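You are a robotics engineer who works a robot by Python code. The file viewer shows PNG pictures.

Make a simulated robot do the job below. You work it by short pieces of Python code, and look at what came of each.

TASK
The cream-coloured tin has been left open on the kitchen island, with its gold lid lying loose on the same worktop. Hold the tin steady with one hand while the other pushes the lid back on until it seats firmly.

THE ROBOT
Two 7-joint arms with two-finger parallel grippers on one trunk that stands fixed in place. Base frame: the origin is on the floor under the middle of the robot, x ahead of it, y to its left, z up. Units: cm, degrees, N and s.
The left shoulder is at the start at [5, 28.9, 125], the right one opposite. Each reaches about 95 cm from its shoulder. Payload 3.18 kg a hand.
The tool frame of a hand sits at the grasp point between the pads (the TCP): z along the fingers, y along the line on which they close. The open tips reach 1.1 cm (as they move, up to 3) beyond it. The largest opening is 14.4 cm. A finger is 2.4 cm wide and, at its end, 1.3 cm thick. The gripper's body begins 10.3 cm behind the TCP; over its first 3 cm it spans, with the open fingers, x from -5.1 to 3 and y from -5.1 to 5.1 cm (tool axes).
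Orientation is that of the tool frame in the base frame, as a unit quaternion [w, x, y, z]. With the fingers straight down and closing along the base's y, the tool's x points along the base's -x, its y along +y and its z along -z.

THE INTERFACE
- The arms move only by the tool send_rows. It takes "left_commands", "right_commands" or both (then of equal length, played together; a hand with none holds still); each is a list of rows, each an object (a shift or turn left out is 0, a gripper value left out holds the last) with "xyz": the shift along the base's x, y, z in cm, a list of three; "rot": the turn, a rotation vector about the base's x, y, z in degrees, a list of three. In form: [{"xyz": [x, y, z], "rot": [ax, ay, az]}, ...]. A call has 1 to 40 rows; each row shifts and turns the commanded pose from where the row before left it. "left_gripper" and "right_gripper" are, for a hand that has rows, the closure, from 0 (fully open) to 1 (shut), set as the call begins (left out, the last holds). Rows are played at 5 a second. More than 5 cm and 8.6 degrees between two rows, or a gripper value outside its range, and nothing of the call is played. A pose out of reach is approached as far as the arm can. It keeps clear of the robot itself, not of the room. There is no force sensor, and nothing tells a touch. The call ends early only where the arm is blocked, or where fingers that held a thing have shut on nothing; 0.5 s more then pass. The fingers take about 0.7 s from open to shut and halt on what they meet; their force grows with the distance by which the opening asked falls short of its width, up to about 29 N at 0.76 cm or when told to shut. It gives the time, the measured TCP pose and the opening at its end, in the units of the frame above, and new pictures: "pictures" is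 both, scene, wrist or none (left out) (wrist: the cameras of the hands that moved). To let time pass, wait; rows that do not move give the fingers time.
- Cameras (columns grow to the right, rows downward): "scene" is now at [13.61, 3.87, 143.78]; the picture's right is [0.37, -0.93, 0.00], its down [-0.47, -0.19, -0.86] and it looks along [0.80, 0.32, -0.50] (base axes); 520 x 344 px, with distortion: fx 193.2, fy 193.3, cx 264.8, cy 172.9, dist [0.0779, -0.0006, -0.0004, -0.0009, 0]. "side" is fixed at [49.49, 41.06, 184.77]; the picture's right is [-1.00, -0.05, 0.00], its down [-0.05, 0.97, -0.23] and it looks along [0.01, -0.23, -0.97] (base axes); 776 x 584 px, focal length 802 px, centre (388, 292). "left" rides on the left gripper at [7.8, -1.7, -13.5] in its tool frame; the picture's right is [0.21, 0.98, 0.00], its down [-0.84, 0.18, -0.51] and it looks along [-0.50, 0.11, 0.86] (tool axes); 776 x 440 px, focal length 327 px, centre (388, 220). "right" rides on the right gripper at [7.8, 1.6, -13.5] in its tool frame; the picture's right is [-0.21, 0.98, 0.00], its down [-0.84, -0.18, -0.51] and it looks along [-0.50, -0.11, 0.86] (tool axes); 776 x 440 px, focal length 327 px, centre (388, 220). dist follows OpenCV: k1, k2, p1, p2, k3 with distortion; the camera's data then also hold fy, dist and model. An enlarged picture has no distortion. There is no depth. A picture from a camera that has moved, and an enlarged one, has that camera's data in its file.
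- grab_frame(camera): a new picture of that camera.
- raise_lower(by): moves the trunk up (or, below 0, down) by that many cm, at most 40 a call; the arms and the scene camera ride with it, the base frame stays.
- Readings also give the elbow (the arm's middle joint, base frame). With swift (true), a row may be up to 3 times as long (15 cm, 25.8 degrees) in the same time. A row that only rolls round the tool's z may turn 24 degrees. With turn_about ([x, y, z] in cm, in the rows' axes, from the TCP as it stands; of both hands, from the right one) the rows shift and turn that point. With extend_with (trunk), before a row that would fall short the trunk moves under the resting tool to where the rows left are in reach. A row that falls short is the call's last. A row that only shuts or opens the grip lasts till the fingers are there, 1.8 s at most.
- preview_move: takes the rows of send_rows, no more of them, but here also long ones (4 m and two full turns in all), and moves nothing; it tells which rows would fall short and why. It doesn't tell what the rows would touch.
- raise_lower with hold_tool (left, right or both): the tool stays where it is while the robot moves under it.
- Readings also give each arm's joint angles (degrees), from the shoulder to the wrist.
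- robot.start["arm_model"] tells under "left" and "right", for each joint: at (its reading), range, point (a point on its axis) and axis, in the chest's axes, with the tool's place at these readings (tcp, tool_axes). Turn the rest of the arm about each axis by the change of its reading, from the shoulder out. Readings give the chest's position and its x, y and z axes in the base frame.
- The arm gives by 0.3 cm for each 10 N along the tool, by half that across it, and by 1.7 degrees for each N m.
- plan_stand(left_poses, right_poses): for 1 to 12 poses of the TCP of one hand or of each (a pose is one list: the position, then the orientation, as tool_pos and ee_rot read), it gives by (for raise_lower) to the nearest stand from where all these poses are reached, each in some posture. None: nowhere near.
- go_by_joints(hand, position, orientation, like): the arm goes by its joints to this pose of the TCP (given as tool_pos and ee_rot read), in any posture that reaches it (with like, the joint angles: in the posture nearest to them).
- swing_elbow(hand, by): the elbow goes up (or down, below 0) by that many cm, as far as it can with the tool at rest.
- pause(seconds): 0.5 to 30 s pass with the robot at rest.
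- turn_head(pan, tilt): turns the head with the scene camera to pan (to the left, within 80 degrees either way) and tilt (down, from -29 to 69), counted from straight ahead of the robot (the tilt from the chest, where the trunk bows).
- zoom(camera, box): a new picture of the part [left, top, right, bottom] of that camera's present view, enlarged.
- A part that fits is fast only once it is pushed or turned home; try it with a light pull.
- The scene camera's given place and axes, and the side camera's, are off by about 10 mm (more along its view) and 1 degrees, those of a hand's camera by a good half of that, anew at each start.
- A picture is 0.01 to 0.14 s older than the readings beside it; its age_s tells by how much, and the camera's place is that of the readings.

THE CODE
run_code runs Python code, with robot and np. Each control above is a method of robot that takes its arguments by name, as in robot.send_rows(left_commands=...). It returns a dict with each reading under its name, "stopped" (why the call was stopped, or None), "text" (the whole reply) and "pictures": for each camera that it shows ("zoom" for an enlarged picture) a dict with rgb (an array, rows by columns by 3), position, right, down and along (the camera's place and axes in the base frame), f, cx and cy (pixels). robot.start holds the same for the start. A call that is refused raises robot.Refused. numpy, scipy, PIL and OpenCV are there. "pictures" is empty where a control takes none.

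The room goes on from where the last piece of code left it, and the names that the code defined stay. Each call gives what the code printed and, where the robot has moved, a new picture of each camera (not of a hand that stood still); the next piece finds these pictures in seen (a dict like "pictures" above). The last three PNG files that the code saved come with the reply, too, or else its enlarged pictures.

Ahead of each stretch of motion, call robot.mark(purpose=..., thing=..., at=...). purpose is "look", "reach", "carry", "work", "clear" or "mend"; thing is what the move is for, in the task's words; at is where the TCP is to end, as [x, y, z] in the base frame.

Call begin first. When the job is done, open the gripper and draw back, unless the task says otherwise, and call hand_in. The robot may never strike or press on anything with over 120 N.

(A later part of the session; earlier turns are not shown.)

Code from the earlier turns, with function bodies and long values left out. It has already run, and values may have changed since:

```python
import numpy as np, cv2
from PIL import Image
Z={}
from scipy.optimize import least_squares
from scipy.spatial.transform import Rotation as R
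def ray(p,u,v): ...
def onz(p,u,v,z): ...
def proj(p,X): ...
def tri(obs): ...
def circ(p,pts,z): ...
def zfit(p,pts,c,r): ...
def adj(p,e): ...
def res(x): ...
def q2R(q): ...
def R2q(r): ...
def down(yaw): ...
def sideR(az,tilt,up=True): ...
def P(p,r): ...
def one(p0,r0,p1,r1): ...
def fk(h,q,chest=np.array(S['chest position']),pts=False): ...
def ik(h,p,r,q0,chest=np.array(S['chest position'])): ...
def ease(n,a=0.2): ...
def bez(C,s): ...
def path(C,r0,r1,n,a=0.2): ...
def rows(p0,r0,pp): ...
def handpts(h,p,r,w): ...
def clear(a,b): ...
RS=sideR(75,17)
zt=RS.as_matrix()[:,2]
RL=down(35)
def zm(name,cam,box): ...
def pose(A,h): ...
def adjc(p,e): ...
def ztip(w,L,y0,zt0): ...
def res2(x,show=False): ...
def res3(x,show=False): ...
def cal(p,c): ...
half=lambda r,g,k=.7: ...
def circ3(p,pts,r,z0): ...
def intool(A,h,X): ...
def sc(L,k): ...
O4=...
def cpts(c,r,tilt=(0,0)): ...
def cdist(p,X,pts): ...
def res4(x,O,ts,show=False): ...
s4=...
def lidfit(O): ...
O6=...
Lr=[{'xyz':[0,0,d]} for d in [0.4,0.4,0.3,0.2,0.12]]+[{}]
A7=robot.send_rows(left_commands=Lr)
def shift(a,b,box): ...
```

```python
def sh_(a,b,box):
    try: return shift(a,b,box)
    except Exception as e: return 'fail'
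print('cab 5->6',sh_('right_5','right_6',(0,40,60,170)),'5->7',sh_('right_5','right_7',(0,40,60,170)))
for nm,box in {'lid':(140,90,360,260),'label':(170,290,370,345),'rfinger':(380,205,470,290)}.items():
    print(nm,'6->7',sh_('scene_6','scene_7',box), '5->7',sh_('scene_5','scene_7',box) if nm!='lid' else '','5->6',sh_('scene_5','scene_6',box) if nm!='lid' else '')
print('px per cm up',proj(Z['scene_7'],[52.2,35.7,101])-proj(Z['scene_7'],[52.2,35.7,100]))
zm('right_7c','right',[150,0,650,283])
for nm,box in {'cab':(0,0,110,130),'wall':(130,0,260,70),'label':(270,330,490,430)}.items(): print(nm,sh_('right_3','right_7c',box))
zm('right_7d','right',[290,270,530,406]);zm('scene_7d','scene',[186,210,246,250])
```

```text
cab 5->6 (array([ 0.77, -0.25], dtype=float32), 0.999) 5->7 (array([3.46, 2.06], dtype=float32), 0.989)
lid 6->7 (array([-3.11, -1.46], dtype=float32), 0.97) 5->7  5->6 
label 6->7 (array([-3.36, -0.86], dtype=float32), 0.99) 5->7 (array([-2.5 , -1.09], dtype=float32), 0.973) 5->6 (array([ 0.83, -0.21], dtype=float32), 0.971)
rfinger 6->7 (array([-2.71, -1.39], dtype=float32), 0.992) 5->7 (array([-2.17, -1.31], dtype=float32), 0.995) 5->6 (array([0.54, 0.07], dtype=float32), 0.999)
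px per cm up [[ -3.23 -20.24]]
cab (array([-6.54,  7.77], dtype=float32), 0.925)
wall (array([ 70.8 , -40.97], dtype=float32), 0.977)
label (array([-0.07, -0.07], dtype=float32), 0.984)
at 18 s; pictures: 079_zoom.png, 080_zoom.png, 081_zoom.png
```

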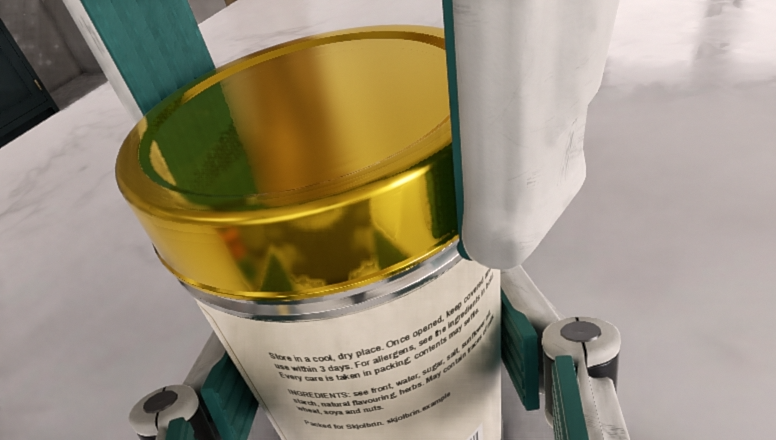

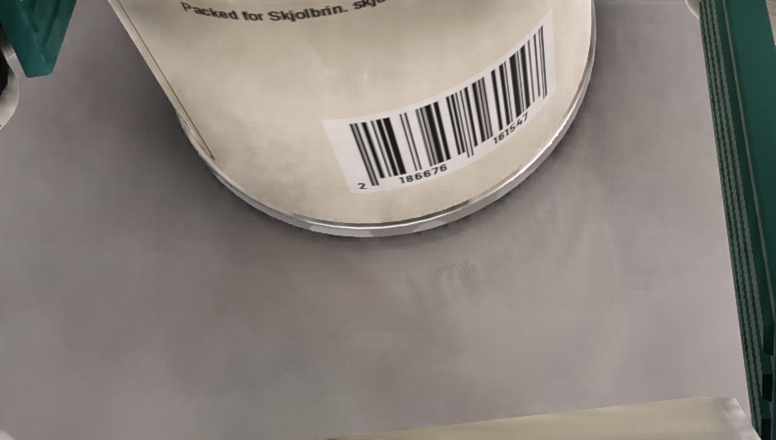

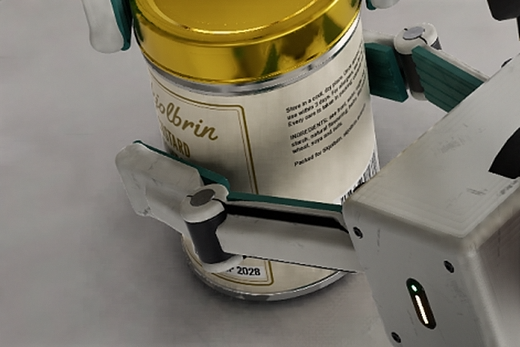

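```python
A8=robot.send_rows(left_commands=[{'xyz':[0,0,0.13]},{'xyz':[0,0,0.12]}]);print(A8['text'])
zm('right_8','right',[170,0,570,227]);zm('scene_8','scene',[186,188,246,228])
for nm,box in {'lid edge':(90,150,220,300),'lid bottom':(150,300,400,372),'label':(330,395,580,440),'cabinet':(0,40,60,170)}.items():
    print(nm,sh_('right_6','right_8',box))
for nm,box in {'lid':(140,90,360,260),'label':(170,290,370,345),'rfinger':(380,205,470,290)}.items():
    print(nm,'7->8',sh_('scene_7','scene_8',box))
```

```text
t: 18.9
left_tool_pos: [52.18, 35.86, 106.43]
left_ee_rot: [0.001, -0.3, 0.954, -0.007]
left_width: 8.4
left_joint angles: [95.2, 58.0, -86.2, 104.1, -125.5, 119.0, -138.9]
left_elbow: [27.02, 58.19, 126.97]
right_tool_pos: [52.26, 35.63, 97.34]
right_ee_rot: [-0.364, 0.637, 0.489, 0.472]
right_width: 7.56
right_joint angles: [59.8, -9.9, -84.3, 67.6, -131.2, 17.7, 1.1]
right_elbow: [35.58, -19.56, 107.42]
left joints allow a turn about the tool's z of: [40.0, -330.0]
trunk travel left (down, up): [-32.9, 4.1]
chest position: [3.02, -0.01, 124.85]
chest axes: [[1.0, 0.0, -0.0009], [0.0, 1.0, 0.0], [0.0009, 0.0, 1.0]]
head pan, tilt: [21.9, 30.3]
lid edge (array([-30.13, -50.01], dtype=float32), 0.961)
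lid bottom (array([-2.15, -6.09], dtype=float32), 0.743)
label (array([0.05, 0.42], dtype=float32), 0.909)
cabinet (array([-1.64, -0.39], dtype=float32), 0.998)
lid 7->8 (array([ 2.36, -2.99], dtype=float32), 0.623)
label 7->8 (array([3.01, 0.61], dtype=float32), 0.988)
rfinger 7->8 (array([2.69, 0.84], dtype=float32), 0.999)
at 19 s; pictures: scene, left, side, 083_zoom.png, 084_zoom.png
```

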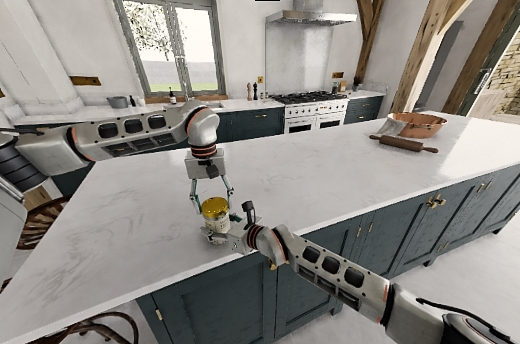

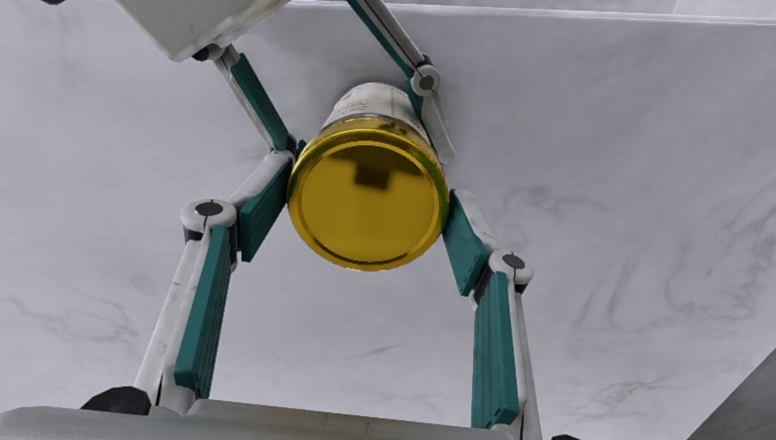

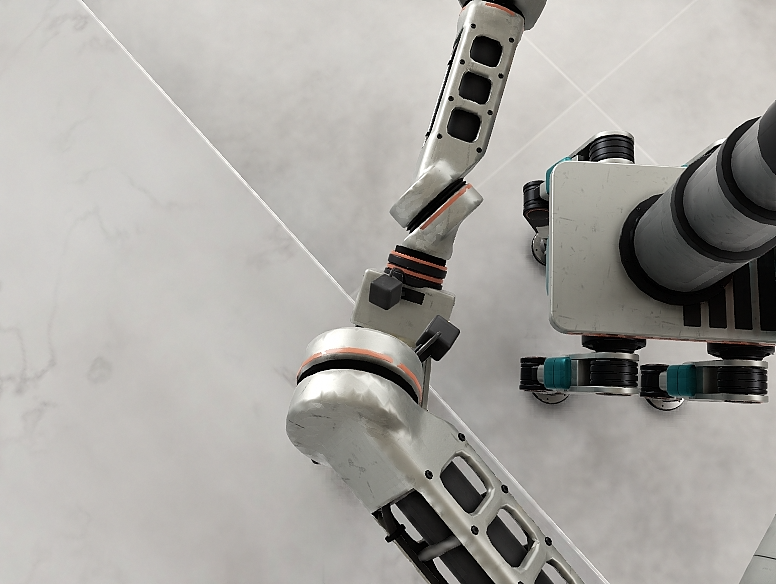

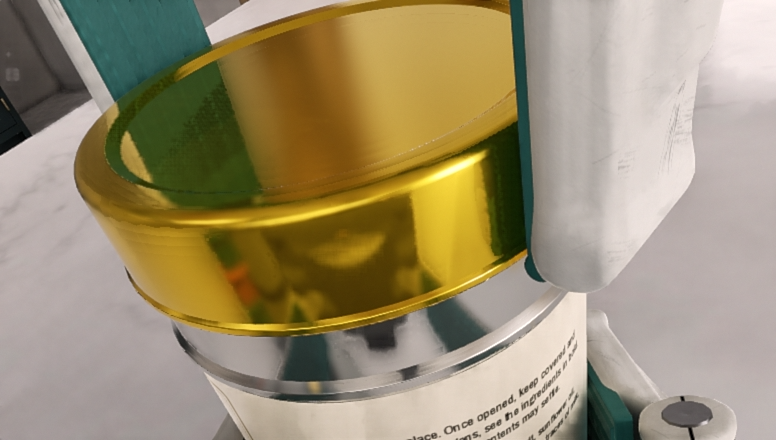

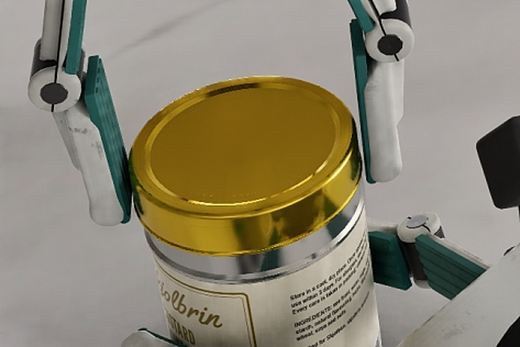

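```python
robot.mark(purpose='mend',thing='gold lid: lift clear after the pull freed it',at=[52.2,35.8,109.0])
A9=robot.send_rows(left_commands=[{'xyz':[0,0,d]} for d in [0.5,0.8,0.8,0.5]]);print(A9['text'])
zm('left_9b','left',[280,65,470,173]);zm('scene_9b','scene',[186,188,246,228]);zm('right_9','right',[170,0,570,227])
Image.fromarray(Z['left_9b']['rgb']).resize((1552,880),Image.LANCZOS).save('a.png')
Image.fromarray(Z['scene_9b']['rgb']).resize((1560,1041),Image.LANCZOS).save('b.png')
Image.fromarray(Z['right_9']['rgb']).resize((1552,880),Image.LANCZOS).save('c.png')
```

```text
t: 20.2
left_tool_pos: [52.14, 35.85, 108.95]
left_ee_rot: [0.002, -0.301, 0.954, -0.007]
left_width: 8.4
left_joint angles: [96.9, 57.5, -84.6, 103.2, -126.4, 123.3, -141.4]
left_elbow: [27.18, 58.19, 127.93]
right_tool_pos: [52.25, 35.64, 97.34]
right_ee_rot: [-0.364, 0.637, 0.489, 0.472]
right_width: 7.56
right_joint angles: [59.8, -9.9, -84.4, 67.6, -131.1, 17.7, 1.0]
right_elbow: [35.71, -19.52, 107.56]
left joints allow a turn about the tool's z of: [30.0, -330.0]
trunk travel left (down, up): [-32.9, 4.1]
chest position: [3.01, -0.01, 124.87]
chest axes: [[1.0, 0.0, -0.0009], [0.0, 1.0, 0.0], [0.0009, 0.0, 1.0]]
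head pan, tilt: [21.9, 30.3]
at 20 s; pictures: scene, left, side, a.png, b.png, c.png
```

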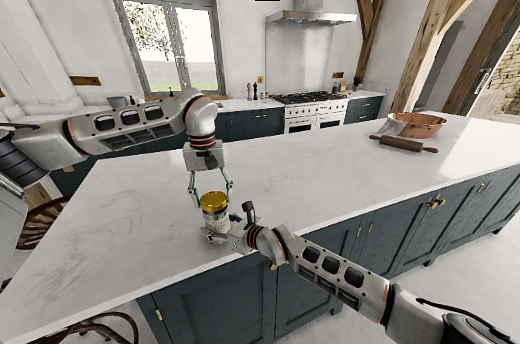

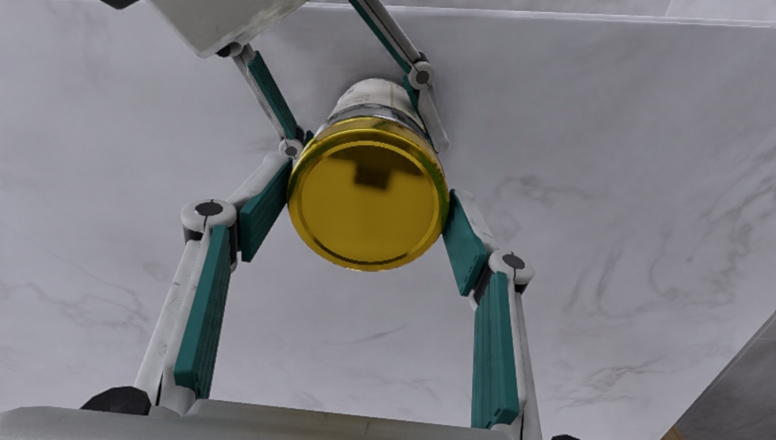

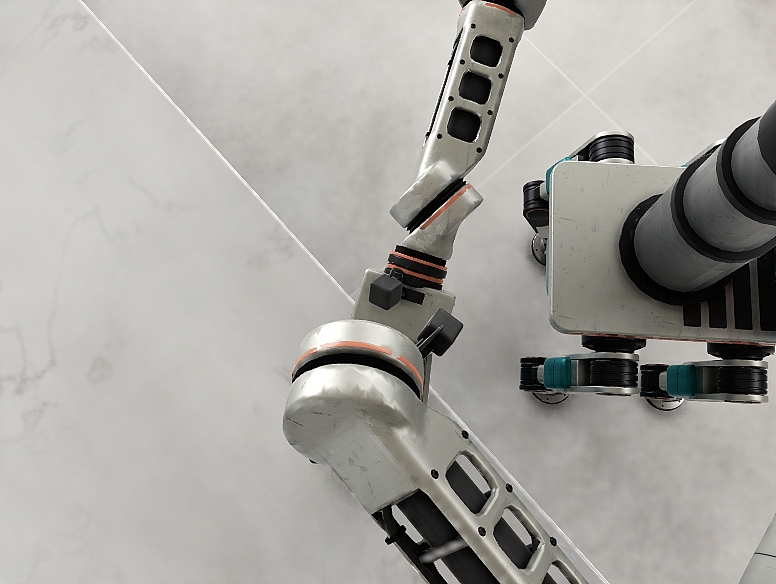

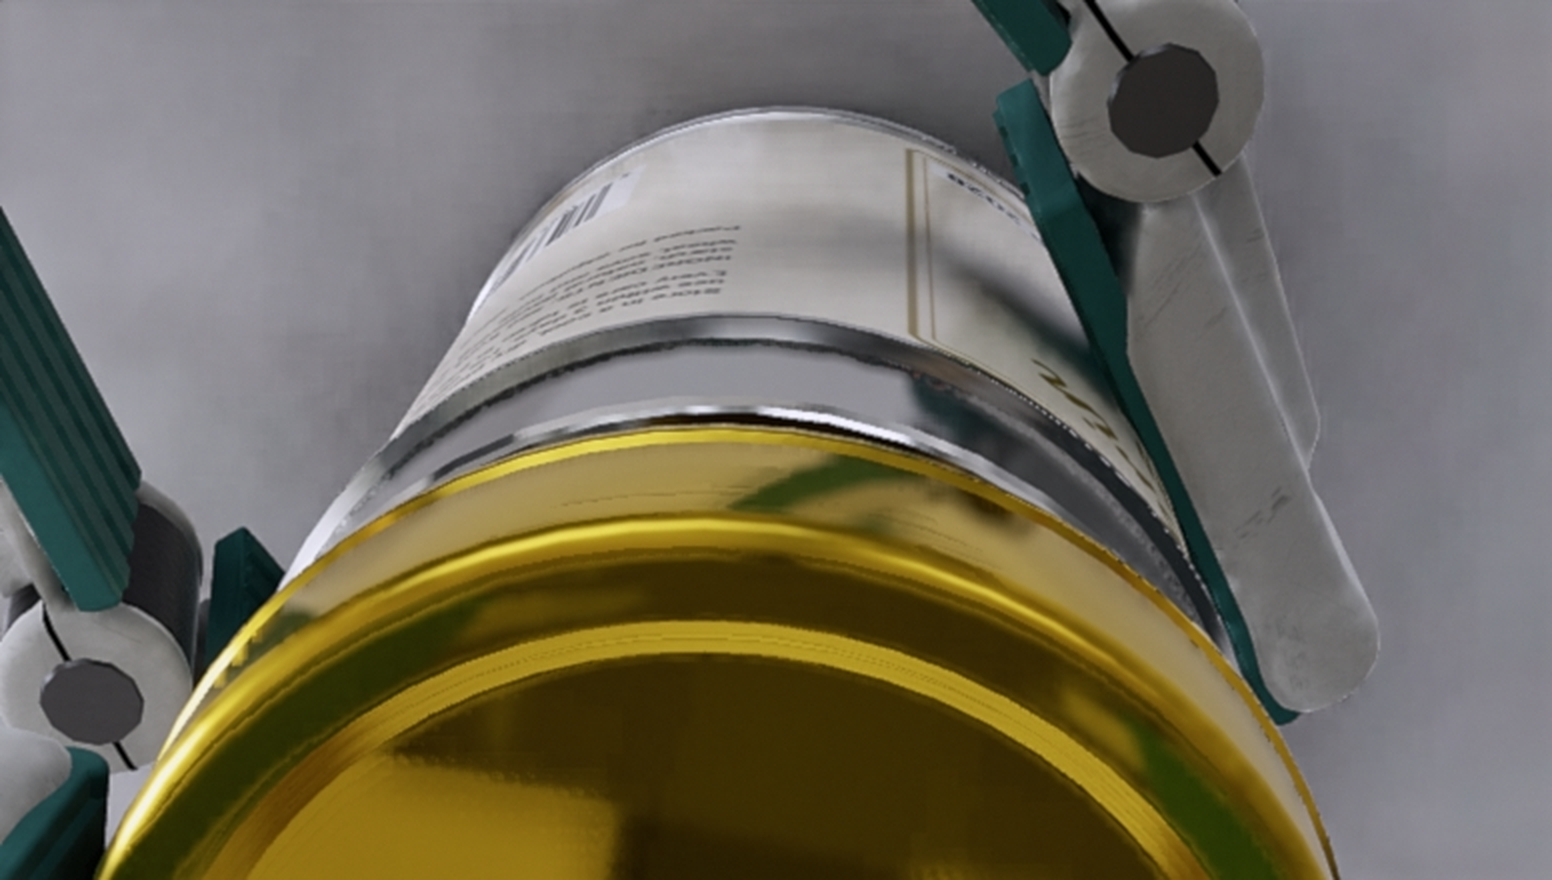

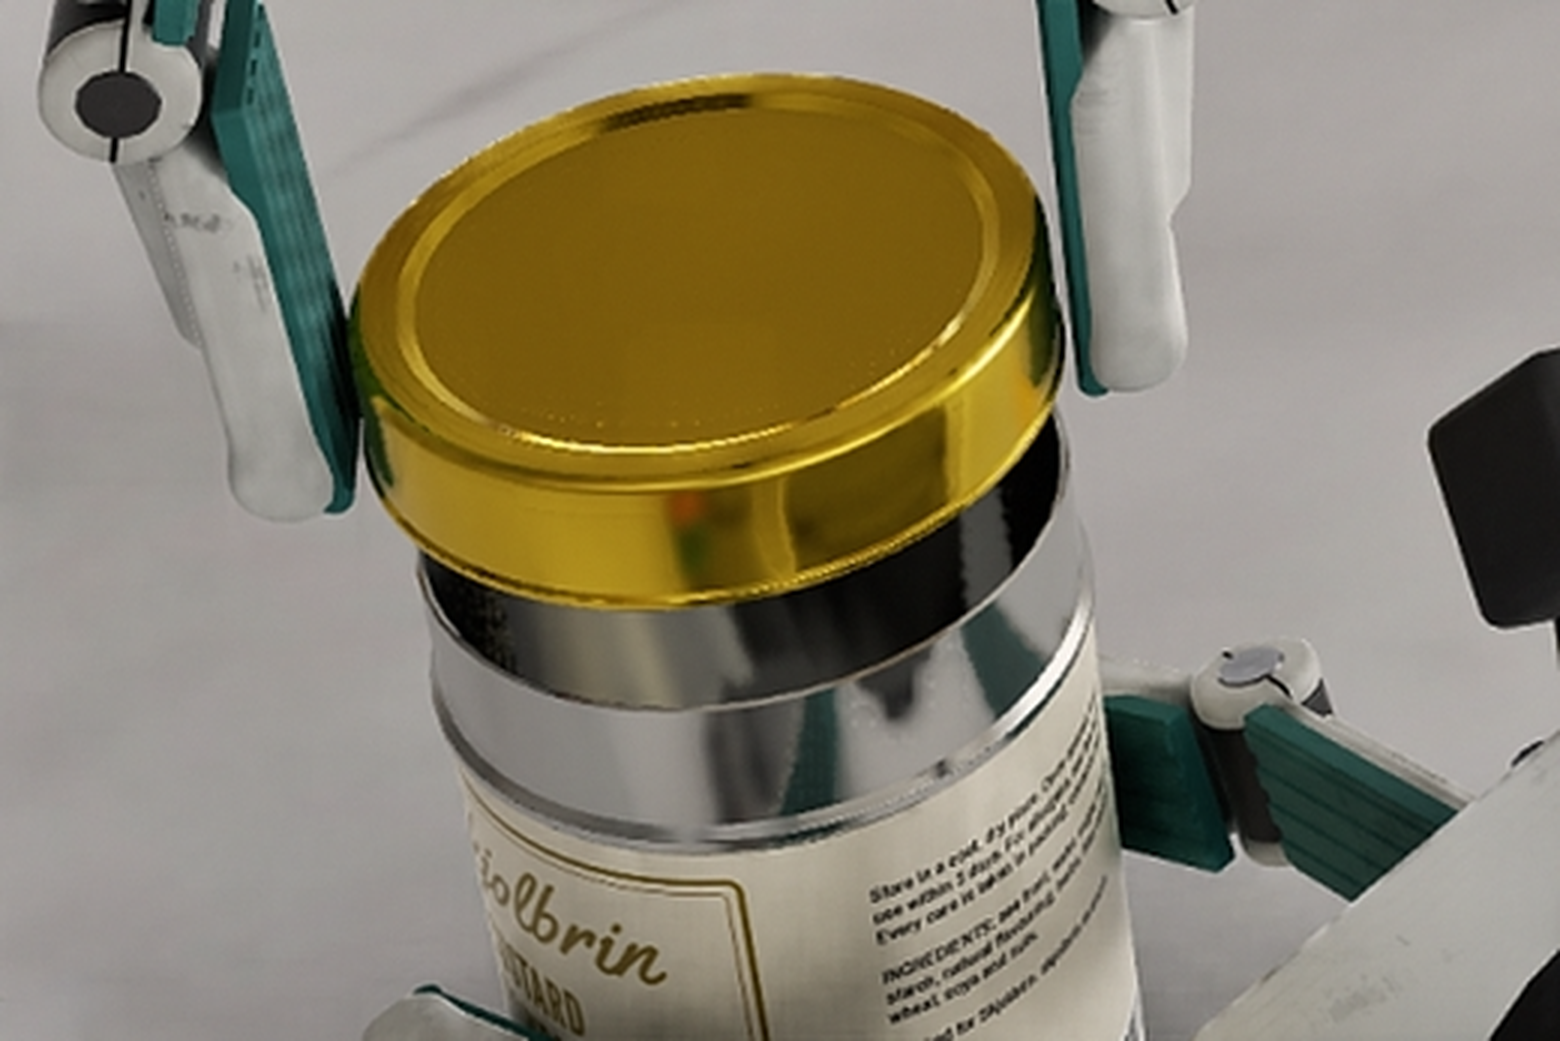

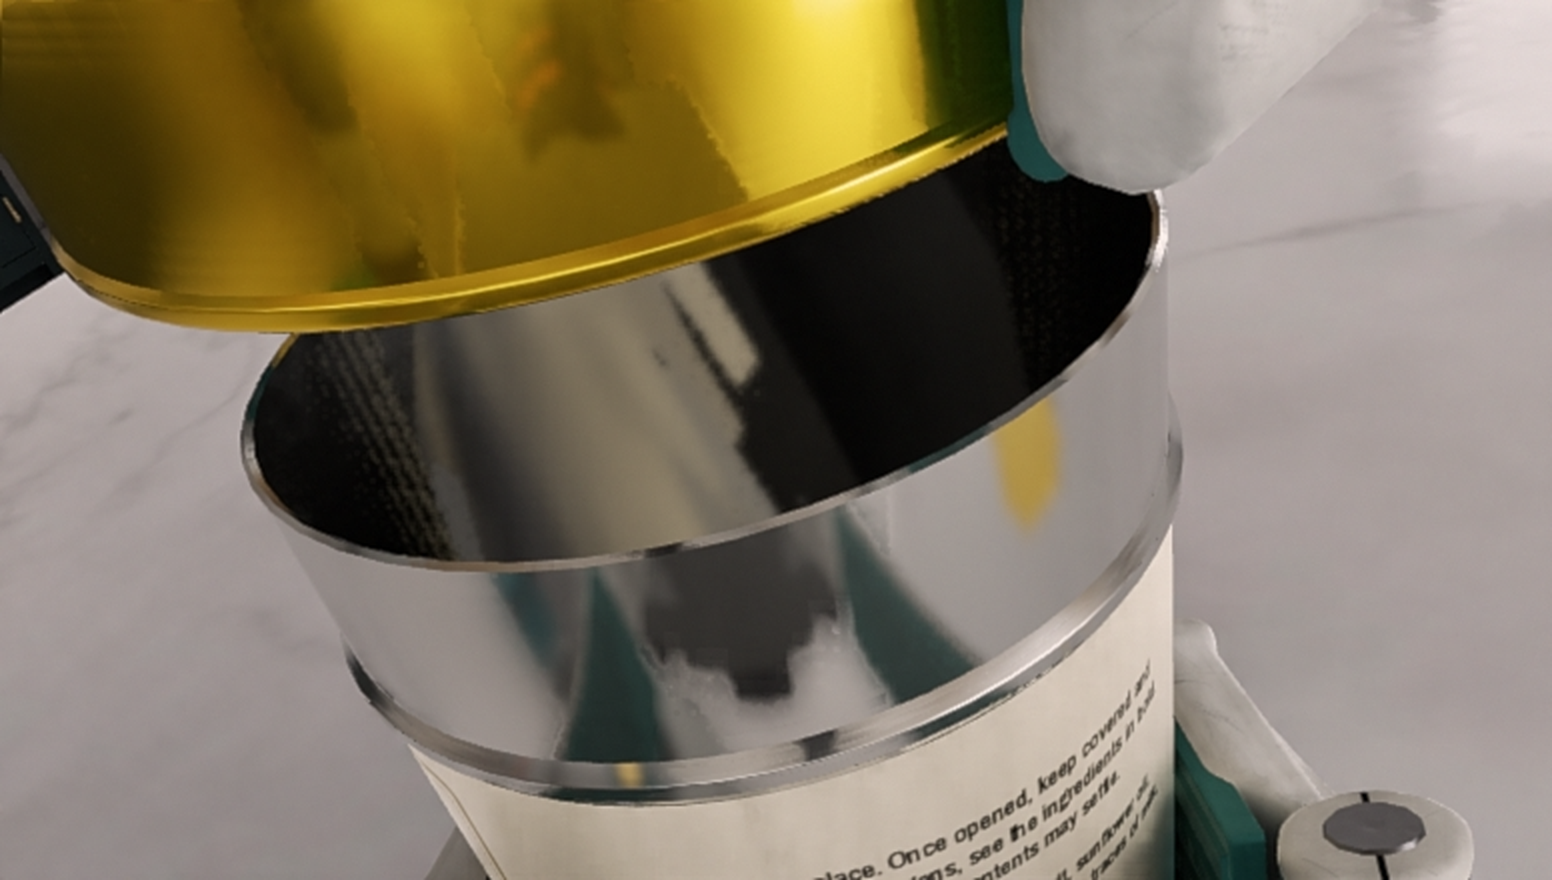

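```python
O9=[('left_9b','rim',sc([(740,404),(600,414),(500,441),(420,484),(880,418),(1000,470)],2)),
('left_9b','bead',sc([(750,314),(600,333),(480,383),(385,448),(310,540),(910,336),(1030,396),(1130,482),(1205,585)],2)),
('left_9b','lb',sc([(720,423),(600,432),(480,465),(380,517),(280,590),(200,685),(880,441),(1000,487),(1100,543),(1200,626),(1280,730),(1338,870)],2)),
('scene_9b','lb',sc([(363,450),(415,545),(520,597),(650,611),(800,590),(930,535),(1020,460),(1065,350)],3)),
('scene_9b','lt',sc([(349,320),(405,208),(540,120),(680,78),(790,72),(920,96),(1015,165),(1050,245)],3)),
('right_9','lb',sc([(50,250),(100,299),(200,328),(300,333),(450,316),(600,286),(750,242),(900,187),(1005,138)],2))]
O9+=[({'scene_4b':'scene_9b','right_4':'right_9'}[k],g,p) for k,g,p in O4 if k in('scene_4b','right_4') and g in('rim','bead')]
for ts in [0.01,2]:
    s9=least_squares(res4,s4.x,args=(O9,ts),loss='soft_l1');print(s9.x,s9.cost)
# where the lid sat on the way down last time (sliding freely) and after it popped
print(lidfit([('right_5','lb',np.array([(137,286),(165,320),(220,343),(290,350),(370,340),(450,313),(500,289),(527,270)],float)),('right_5','lt',np.array([(86,190),(100,148),(150,100),(220,62),(300,30),(380,10),(450,4),(505,7)],float)),('right_5','bead',O6[2][2])]))
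```

```text
[ 52.28  35.82 104.8   -0.06   0.06   1.76   0.     0.     3.84   3.98   4.1    4.01   2.02   1.66   0.03   0.04   0.07   0.09   0.03   0.12] 33.360006984276275
[ 52.29  35.81 104.81  -0.08   0.05   1.79   0.58   0.34   3.84   3.98   4.09   4.     2.02   1.66   0.03   0.03   0.1    0.09   0.03   0.11] 29.39546598932639
(array([-0.03,  0.15, -0.92,  1.05,  0.13,  1.56, -0.  , -0.  , -0.  , -0.01, -0.01,  0.  ]), np.float64(4.684595107605805))
at 20 s; pictures: none, as the robot has not moved
```

```python
robot.mark(purpose='work',thing='gold lid: press home on the tin',at=[52.2,35.8,105.6])
ds=[0.5,0.6,0.5,0.4,0.4,0.4,0.4,0.4,0.4,0.4,0.3,0.2];print(sum(ds))
Lr=[{'xyz':[0.03*(i<2),-0.03*(i<2),-d]} for i,d in enumerate(ds)]+[{}]
A10=robot.send_rows(left_commands=Lr);print(A10['text'])
zm('left_10','left',[195,75,555,279]);zm('right_10','right',[170,0,570,227]);zm('scene_10','scene',[186,188,246,228])
for nm,box in {'lid edge':(90,150,220,300),'lid bottom':(150,300,400,372),'label':(330,395,500,440),'cabinet':(0,60,40,170)}.items():
    print(nm,sh_('right_6','right_10',box))
```

```text
4.9
t: 22.9
left_tool_pos: [52.22, 35.77, 105.02]
left_ee_rot: [0.004, -0.301, 0.954, -0.006]
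left_width: 8.36
left_joint angles: [92.2, 58.1, -84.6, 104.4, -126.9, 118.0, -138.2]
left_elbow: [26.97, 57.78, 126.02]
right_tool_pos: [52.23, 35.63, 97.34]
right_ee_rot: [-0.364, 0.637, 0.489, 0.472]
right_width: 7.56
right_joint angles: [60.0, -10.0, -84.6, 67.3, -130.5, 17.4, 0.8]
right_elbow: [35.71, -19.52, 107.56]
left joints allow a turn about the tool's z of: [40.0, -330.0]
trunk travel left (down, up): [-32.9, 4.1]
chest position: [2.98, 0.0, 124.81]
chest axes: [[1.0, 0.0, 0.0002], [0.0, 1.0, 0.0003], [-0.0002, -0.0003, 1.0]]
head pan, tilt: [21.9, 30.3]
lid edge (array([-0.1 ,  0.46], dtype=float32), 0.987)
lid bottom (array([0.18, 0.7 ], dtype=float32), 0.998)
label (array([0.13, 0.55], dtype=float32), 0.993)
cabinet (array([-1.05, -0.27], dtype=float32), 0.999)
at 23 s; pictures: scene, left, side, 092_zoom.png, 093_zoom.png, 094_zoom.png
```

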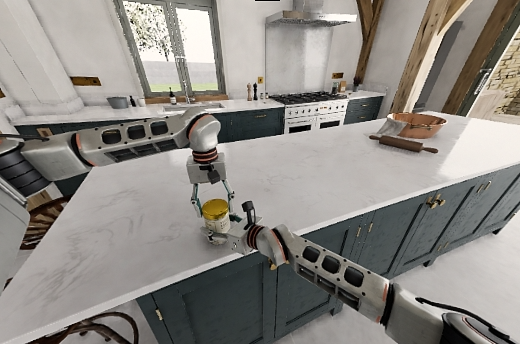

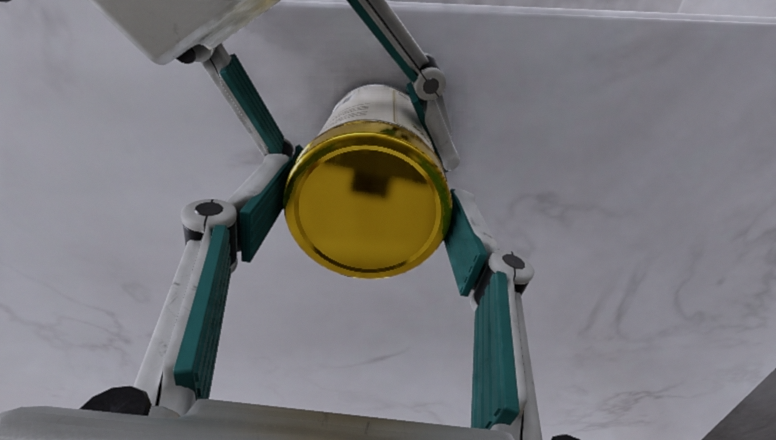

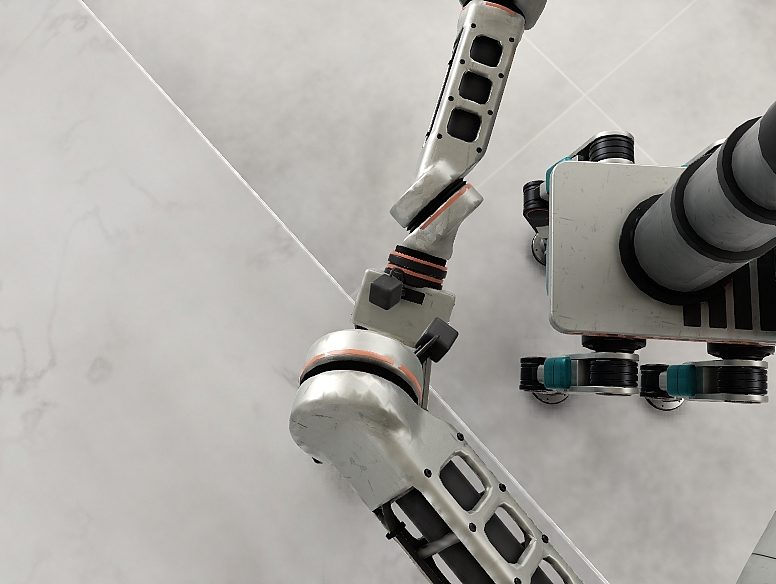

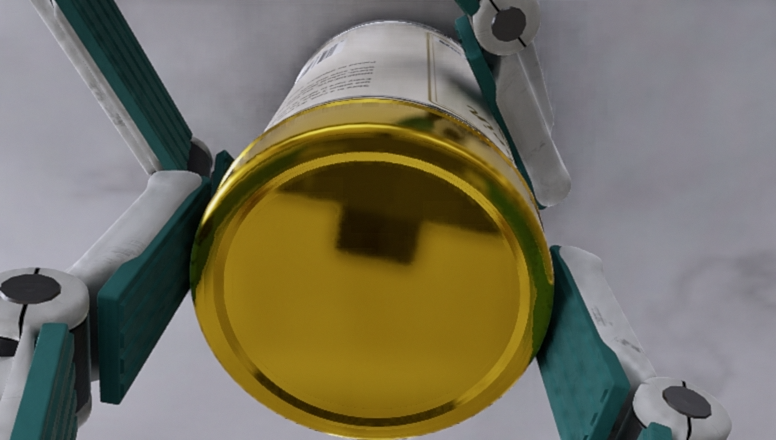

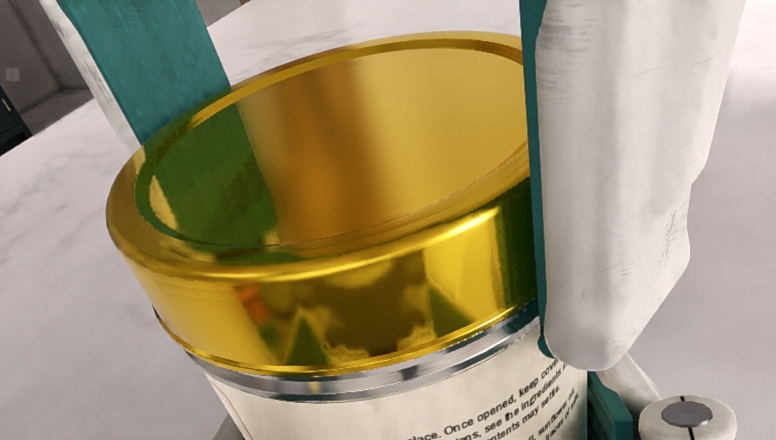

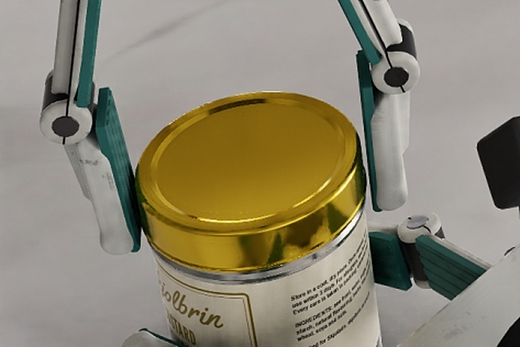

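```python
robot.mark(purpose='reach',thing='top of the gold lid, for a firm press',at=[52.2,35.8,108.8])
robot.send_rows(left_commands=[{'xyz':[0,0,0.5]},{'xyz':[0,0,0.35]}])
B=robot.send_rows(left_commands=[{},{},{'xyz':[0,0,0.6]},{'xyz':[0,0,1.3]},{'xyz':[0,0,1.3]},{'xyz':[0,0,0.7]}],left_gripper=0.32);print(B['text'])
zm('right_11','right',[170,0,570,227])
r=sh_('right_10','right_11',(150,300,400,372));print(r)
if r!='fail' and np.abs(r[0]).max()<2 and r[1]>.9:
    A11=robot.send_rows(left_commands=[{}],left_gripper=1);print(A11['text'])
zm('right_11b','right',[170,0,570,227]);zm('scene_11','scene',[180,180,252,228])
```

```text
t: 25.8
left_tool_pos: [52.12, 35.77, 108.66]
left_ee_rot: [0.0, -0.3, 0.954, -0.007]
left_width: 9.75
left_joint angles: [97.0, 57.6, -85.2, 103.1, -125.9, 122.8, -141.2]
left_elbow: [27.15, 57.85, 127.56]
right_tool_pos: [52.23, 35.65, 97.34]
right_ee_rot: [-0.364, 0.637, 0.489, 0.472]
right_width: 7.56
right_joint angles: [59.8, -10.0, -84.3, 67.6, -131.2, 17.7, 1.1]
right_elbow: [35.71, -19.76, 107.38]
left joints allow a turn about the tool's z of: [30.0, -330.0]
trunk travel left (down, up): [-32.9, 4.1]
chest position: [3.14, -0.04, 124.75]
chest axes: [[1.0, 0.0, -0.0008], [0.0, 1.0, 0.0], [0.0008, 0.0, 1.0]]
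head pan, tilt: [21.9, 30.3]
(array([-0.04, -0.15], dtype=float32), 0.999)
t: 26.7
left_tool_pos: [52.13, 35.77, 108.67]
left_ee_rot: [-0.001, -0.301, 0.954, -0.008]
left_width: 0.01
left_joint angles: [97.1, 57.6, -85.2, 103.1, -125.9, 122.8, -141.2]
left_elbow: [26.81, 57.97, 127.91]
right_tool_pos: [52.23, 35.65, 97.34]
right_ee_rot: [-0.364, 0.637, 0.489, 0.472]
right_width: 7.56
right_joint angles: [59.7, -10.0, -84.3, 67.6, -131.2, 17.7, 1.0]
right_elbow: [35.71, -19.76, 107.38]
left joints allow a turn about the tool's z of: [30.0, -330.0]
trunk travel left (down, up): [-32.9, 4.1]
chest position: [3.13, -0.04, 124.75]
chest axes: [[1.0, 0.0, -0.0008], [0.0, 1.0, 0.0], [0.0008, 0.0, 1.0]]
head pan, tilt: [21.9, 30.3]
at 27 s; pictures: scene, left, side, 098_zoom.png, 100_zoom.png, 101_zoom.png
```

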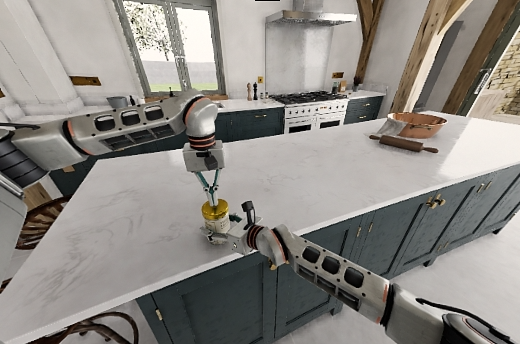

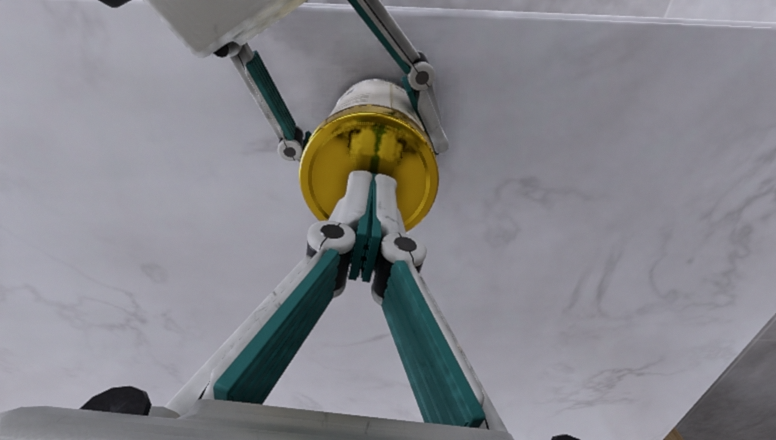

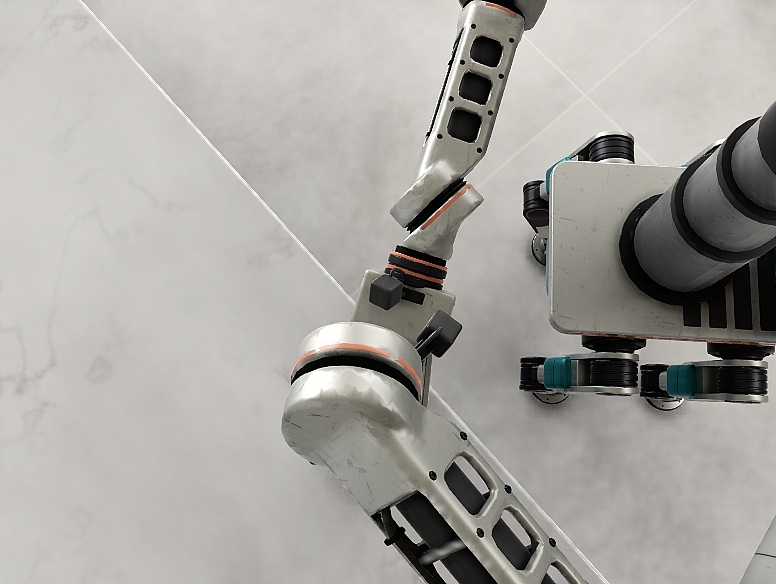

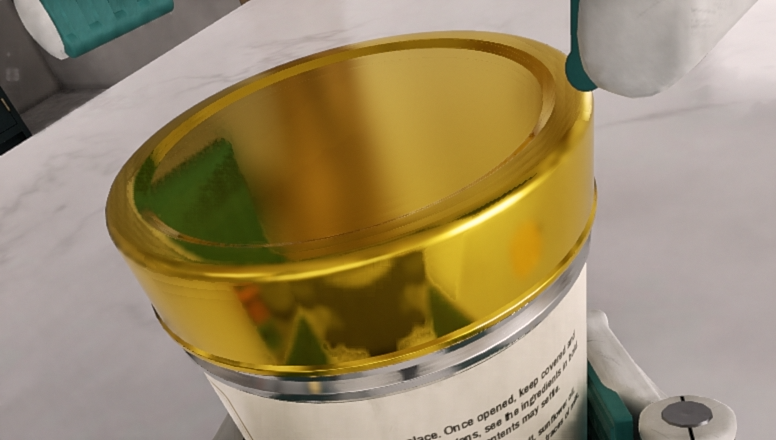

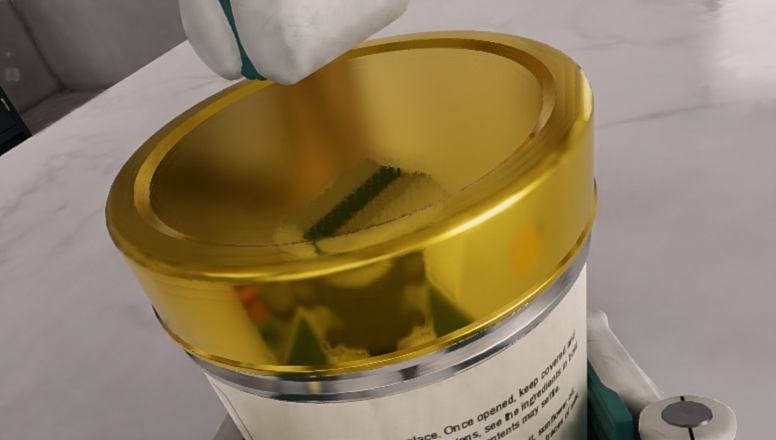

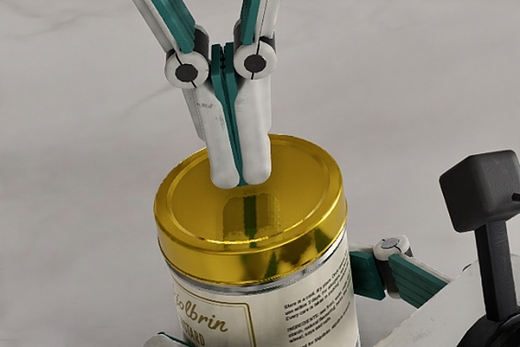

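```python
robot.mark(purpose='work',thing='gold lid: press firmly home',at=[52.2,35.8,107.4])
A12=robot.send_rows(left_commands=[{'xyz':[0,0,-d]} for d in [0.5,0.5,0.4,0.4,0.4,0.35,0.25,0.2]]+[{}]);print(A12['text'],A12['stopped'])
zm('right_12','right',[170,0,570,227]);zm('scene_12','scene',[180,180,252,228])
for nm,box in {'lid edge':(90,150,220,300),'lid bottom':(150,300,400,372),'label':(330,405,500,440)}.items():
    print(nm,sh_('right_11b','right_12',box))
```

```text
t: 28.8
left_tool_pos: [52.16, 35.78, 107.38]
left_ee_rot: [0.004, -0.301, 0.954, -0.008]
left_width: 0.01
left_joint angles: [95.4, 57.8, -85.0, 103.8, -126.2, 120.7, -139.7]
left_elbow: [26.8, 58.1, 127.37]
right_tool_pos: [52.23, 35.63, 97.34]
right_ee_rot: [-0.365, 0.637, 0.489, 0.472]
right_width: 7.56
right_joint angles: [60.1, -10.1, -84.8, 67.1, -130.0, 17.0, 0.7]
right_elbow: [35.45, -19.63, 107.53]
left joints allow a turn about the tool's z of: [40.0, -330.0]
trunk travel left (down, up): [-32.9, 4.1]
chest position: [2.81, -0.06, 124.84]
chest axes: [[1.0, 0.0, 0.001], [0.0, 1.0, 0.0005], [-0.001, -0.0005, 1.0]]
head pan, tilt: [21.9, 30.3] None
lid edge (array([0.26, 0.26], dtype=float32), 0.995)
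lid bottom (array([0.21, 0.28], dtype=float32), 0.994)
label (array([ 0.07, -0.02], dtype=float32), 0.998)
at 29 s; pictures: scene, left, side, 104_zoom.png, 105_zoom.png
```

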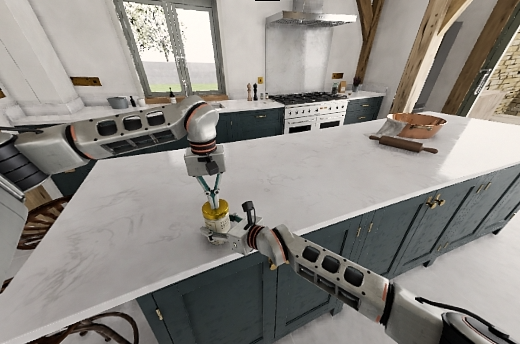

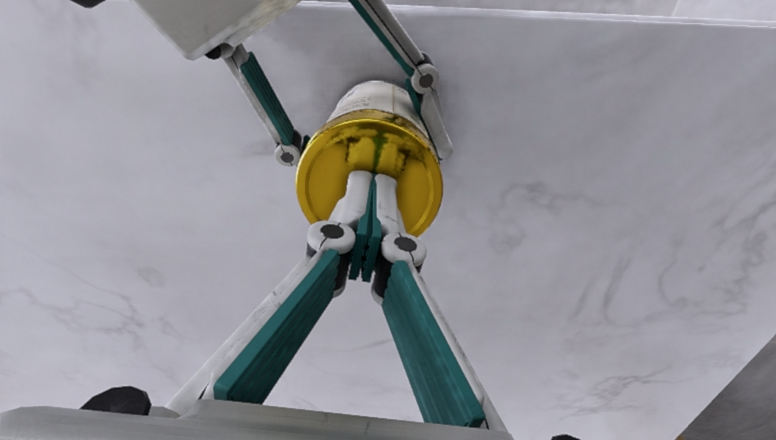

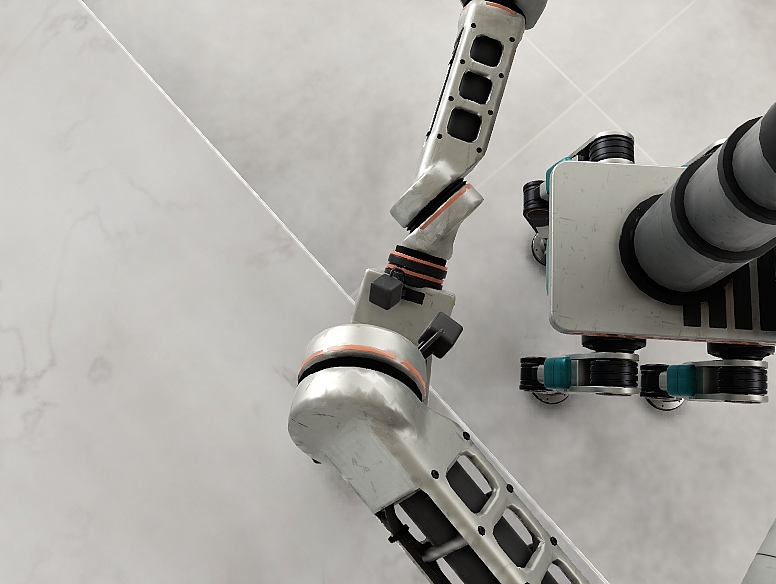

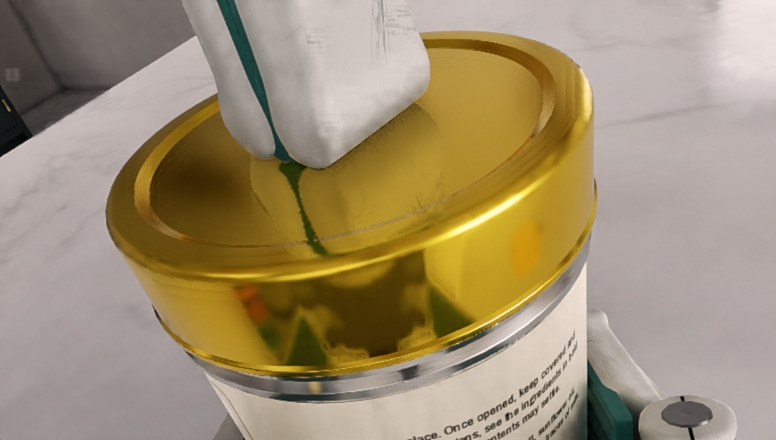

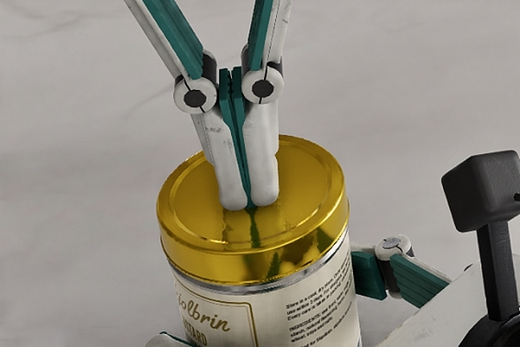

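```python
pl_,_=pose(A12,'left');pr_,_=pose(A12,'right')
l0=np.array([52.16,35.78,109.7]);l1=l0+[-3,2,11];r1=pr_-zt*15
Lr=rows(l0,RL,path([l0,l0+[0,0,6],l1],RL,RL,11,.25));Rr=[{},{}]+rows(pr_,RS,path([pr_,r1],RS,RS,9,.3))
up=[{'xyz':[0,0,d]} for d in [0.8,1.4,1.8]]
t=robot.preview_move(left_commands=up+Lr,right_commands=[{}]*3+Rr)['text'];print(t)
if t.startswith('every'):
    robot.mark(purpose='clear',thing='gold lid and cream-coloured tin',at=l1.tolist())
    robot.send_rows(left_commands=up)
    A13=robot.send_rows(left_commands=Lr,right_commands=Rr,left_gripper=0,right_gripper=0);print(A13['text'])
    zm('right_13','right',[230,10,550,191]);zm('scene_13','scene',[176,190,266,250]);zm('left_13','left',[270,70,510,206])
```

```text
every row is in reach
t: 32.5
left_tool_pos: [49.29, 37.81, 120.69]
left_ee_rot: [0.001, -0.3, 0.954, -0.005]
left_width: 14.4
left_joint angles: [115.2, 58.3, -89.7, 100.4, -124.8, 138.2, -152.4]
left_elbow: [24.5, 58.22, 134.33]
right_tool_pos: [48.5, 21.91, 101.79]
right_ee_rot: [-0.364, 0.637, 0.489, 0.472]
right_width: 14.36
right_joint angles: [55.2, 13.0, -76.8, 102.0, -145.0, 32.4, 6.4]
right_elbow: [35.32, -34.21, 104.87]
left joints allow a turn about the tool's z of: [20.0, -340.0]
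right joints allow a turn about the tool's z of: [110.0, -220.0]
trunk travel left (down, up): [-32.9, 4.1]
chest position: [3.01, -0.08, 125.03]
chest axes: [[1.0, 0.0, -0.0006], [0.0, 1.0, 0.0], [0.0006, 0.0, 1.0]]
head pan, tilt: [21.9, 30.3]
at 32 s; pictures: scene, right, left, side, 110_zoom.png, 111_zoom.png, 112_zoom.png
```

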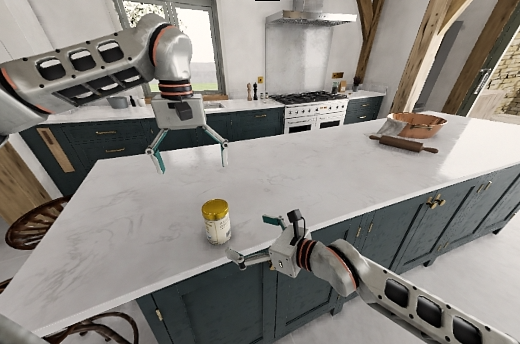

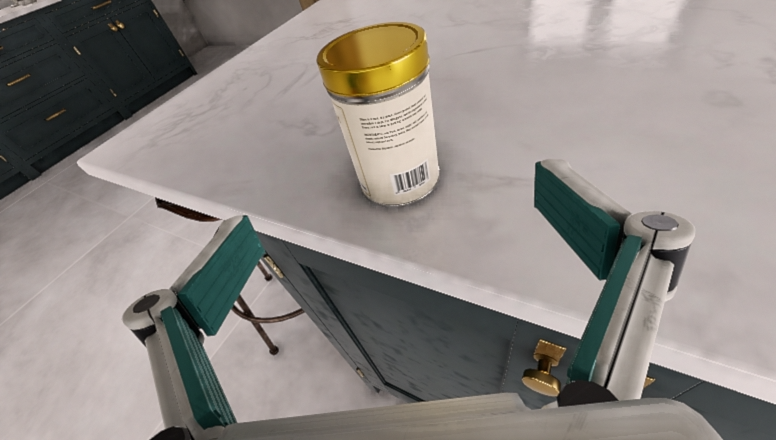

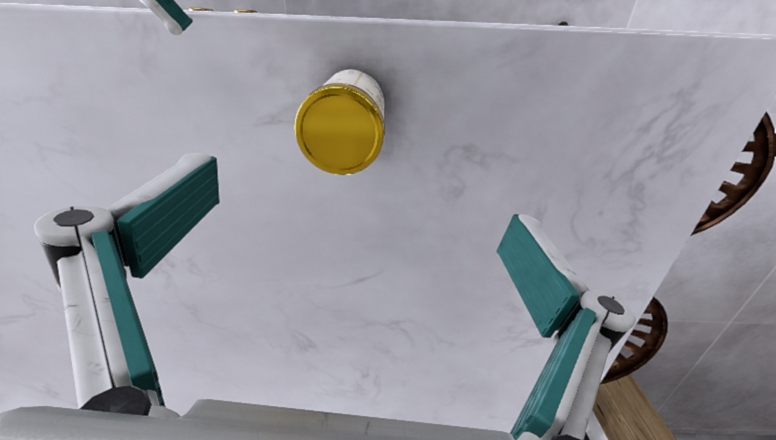

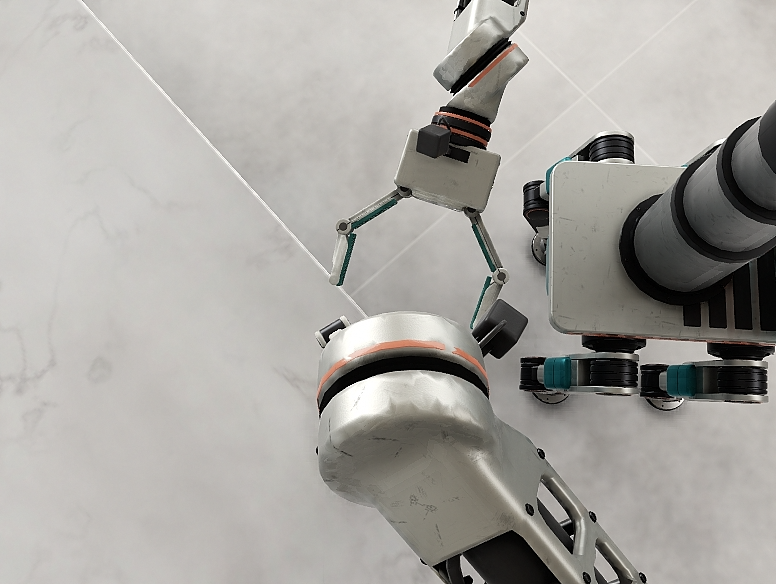

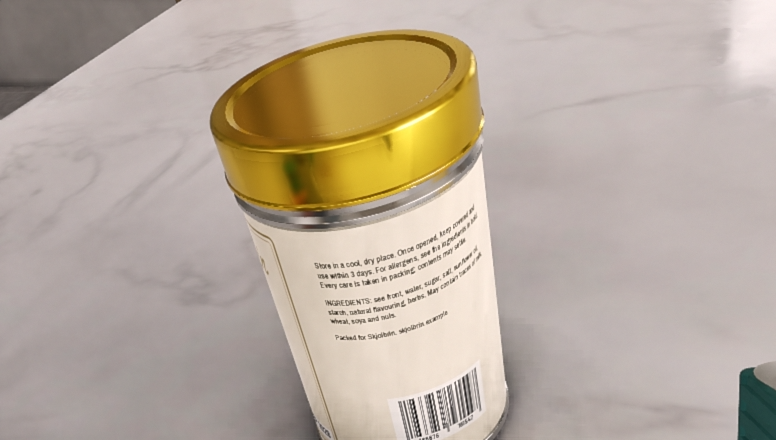

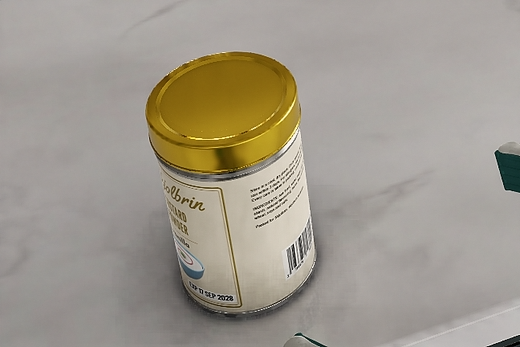

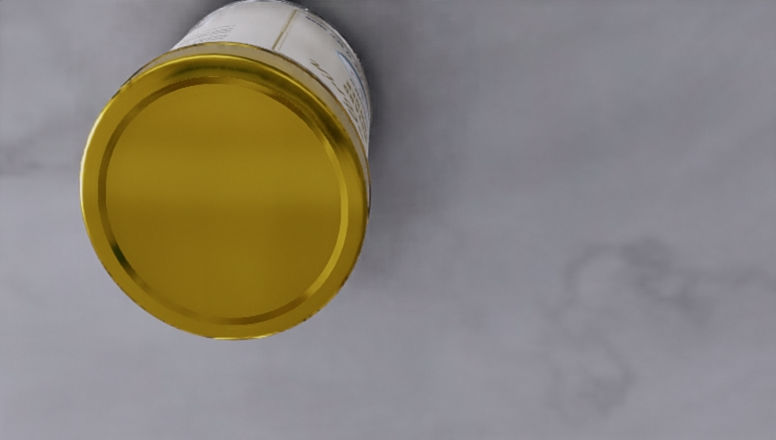

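Request:
hand_in()

```text
Handed in.
```

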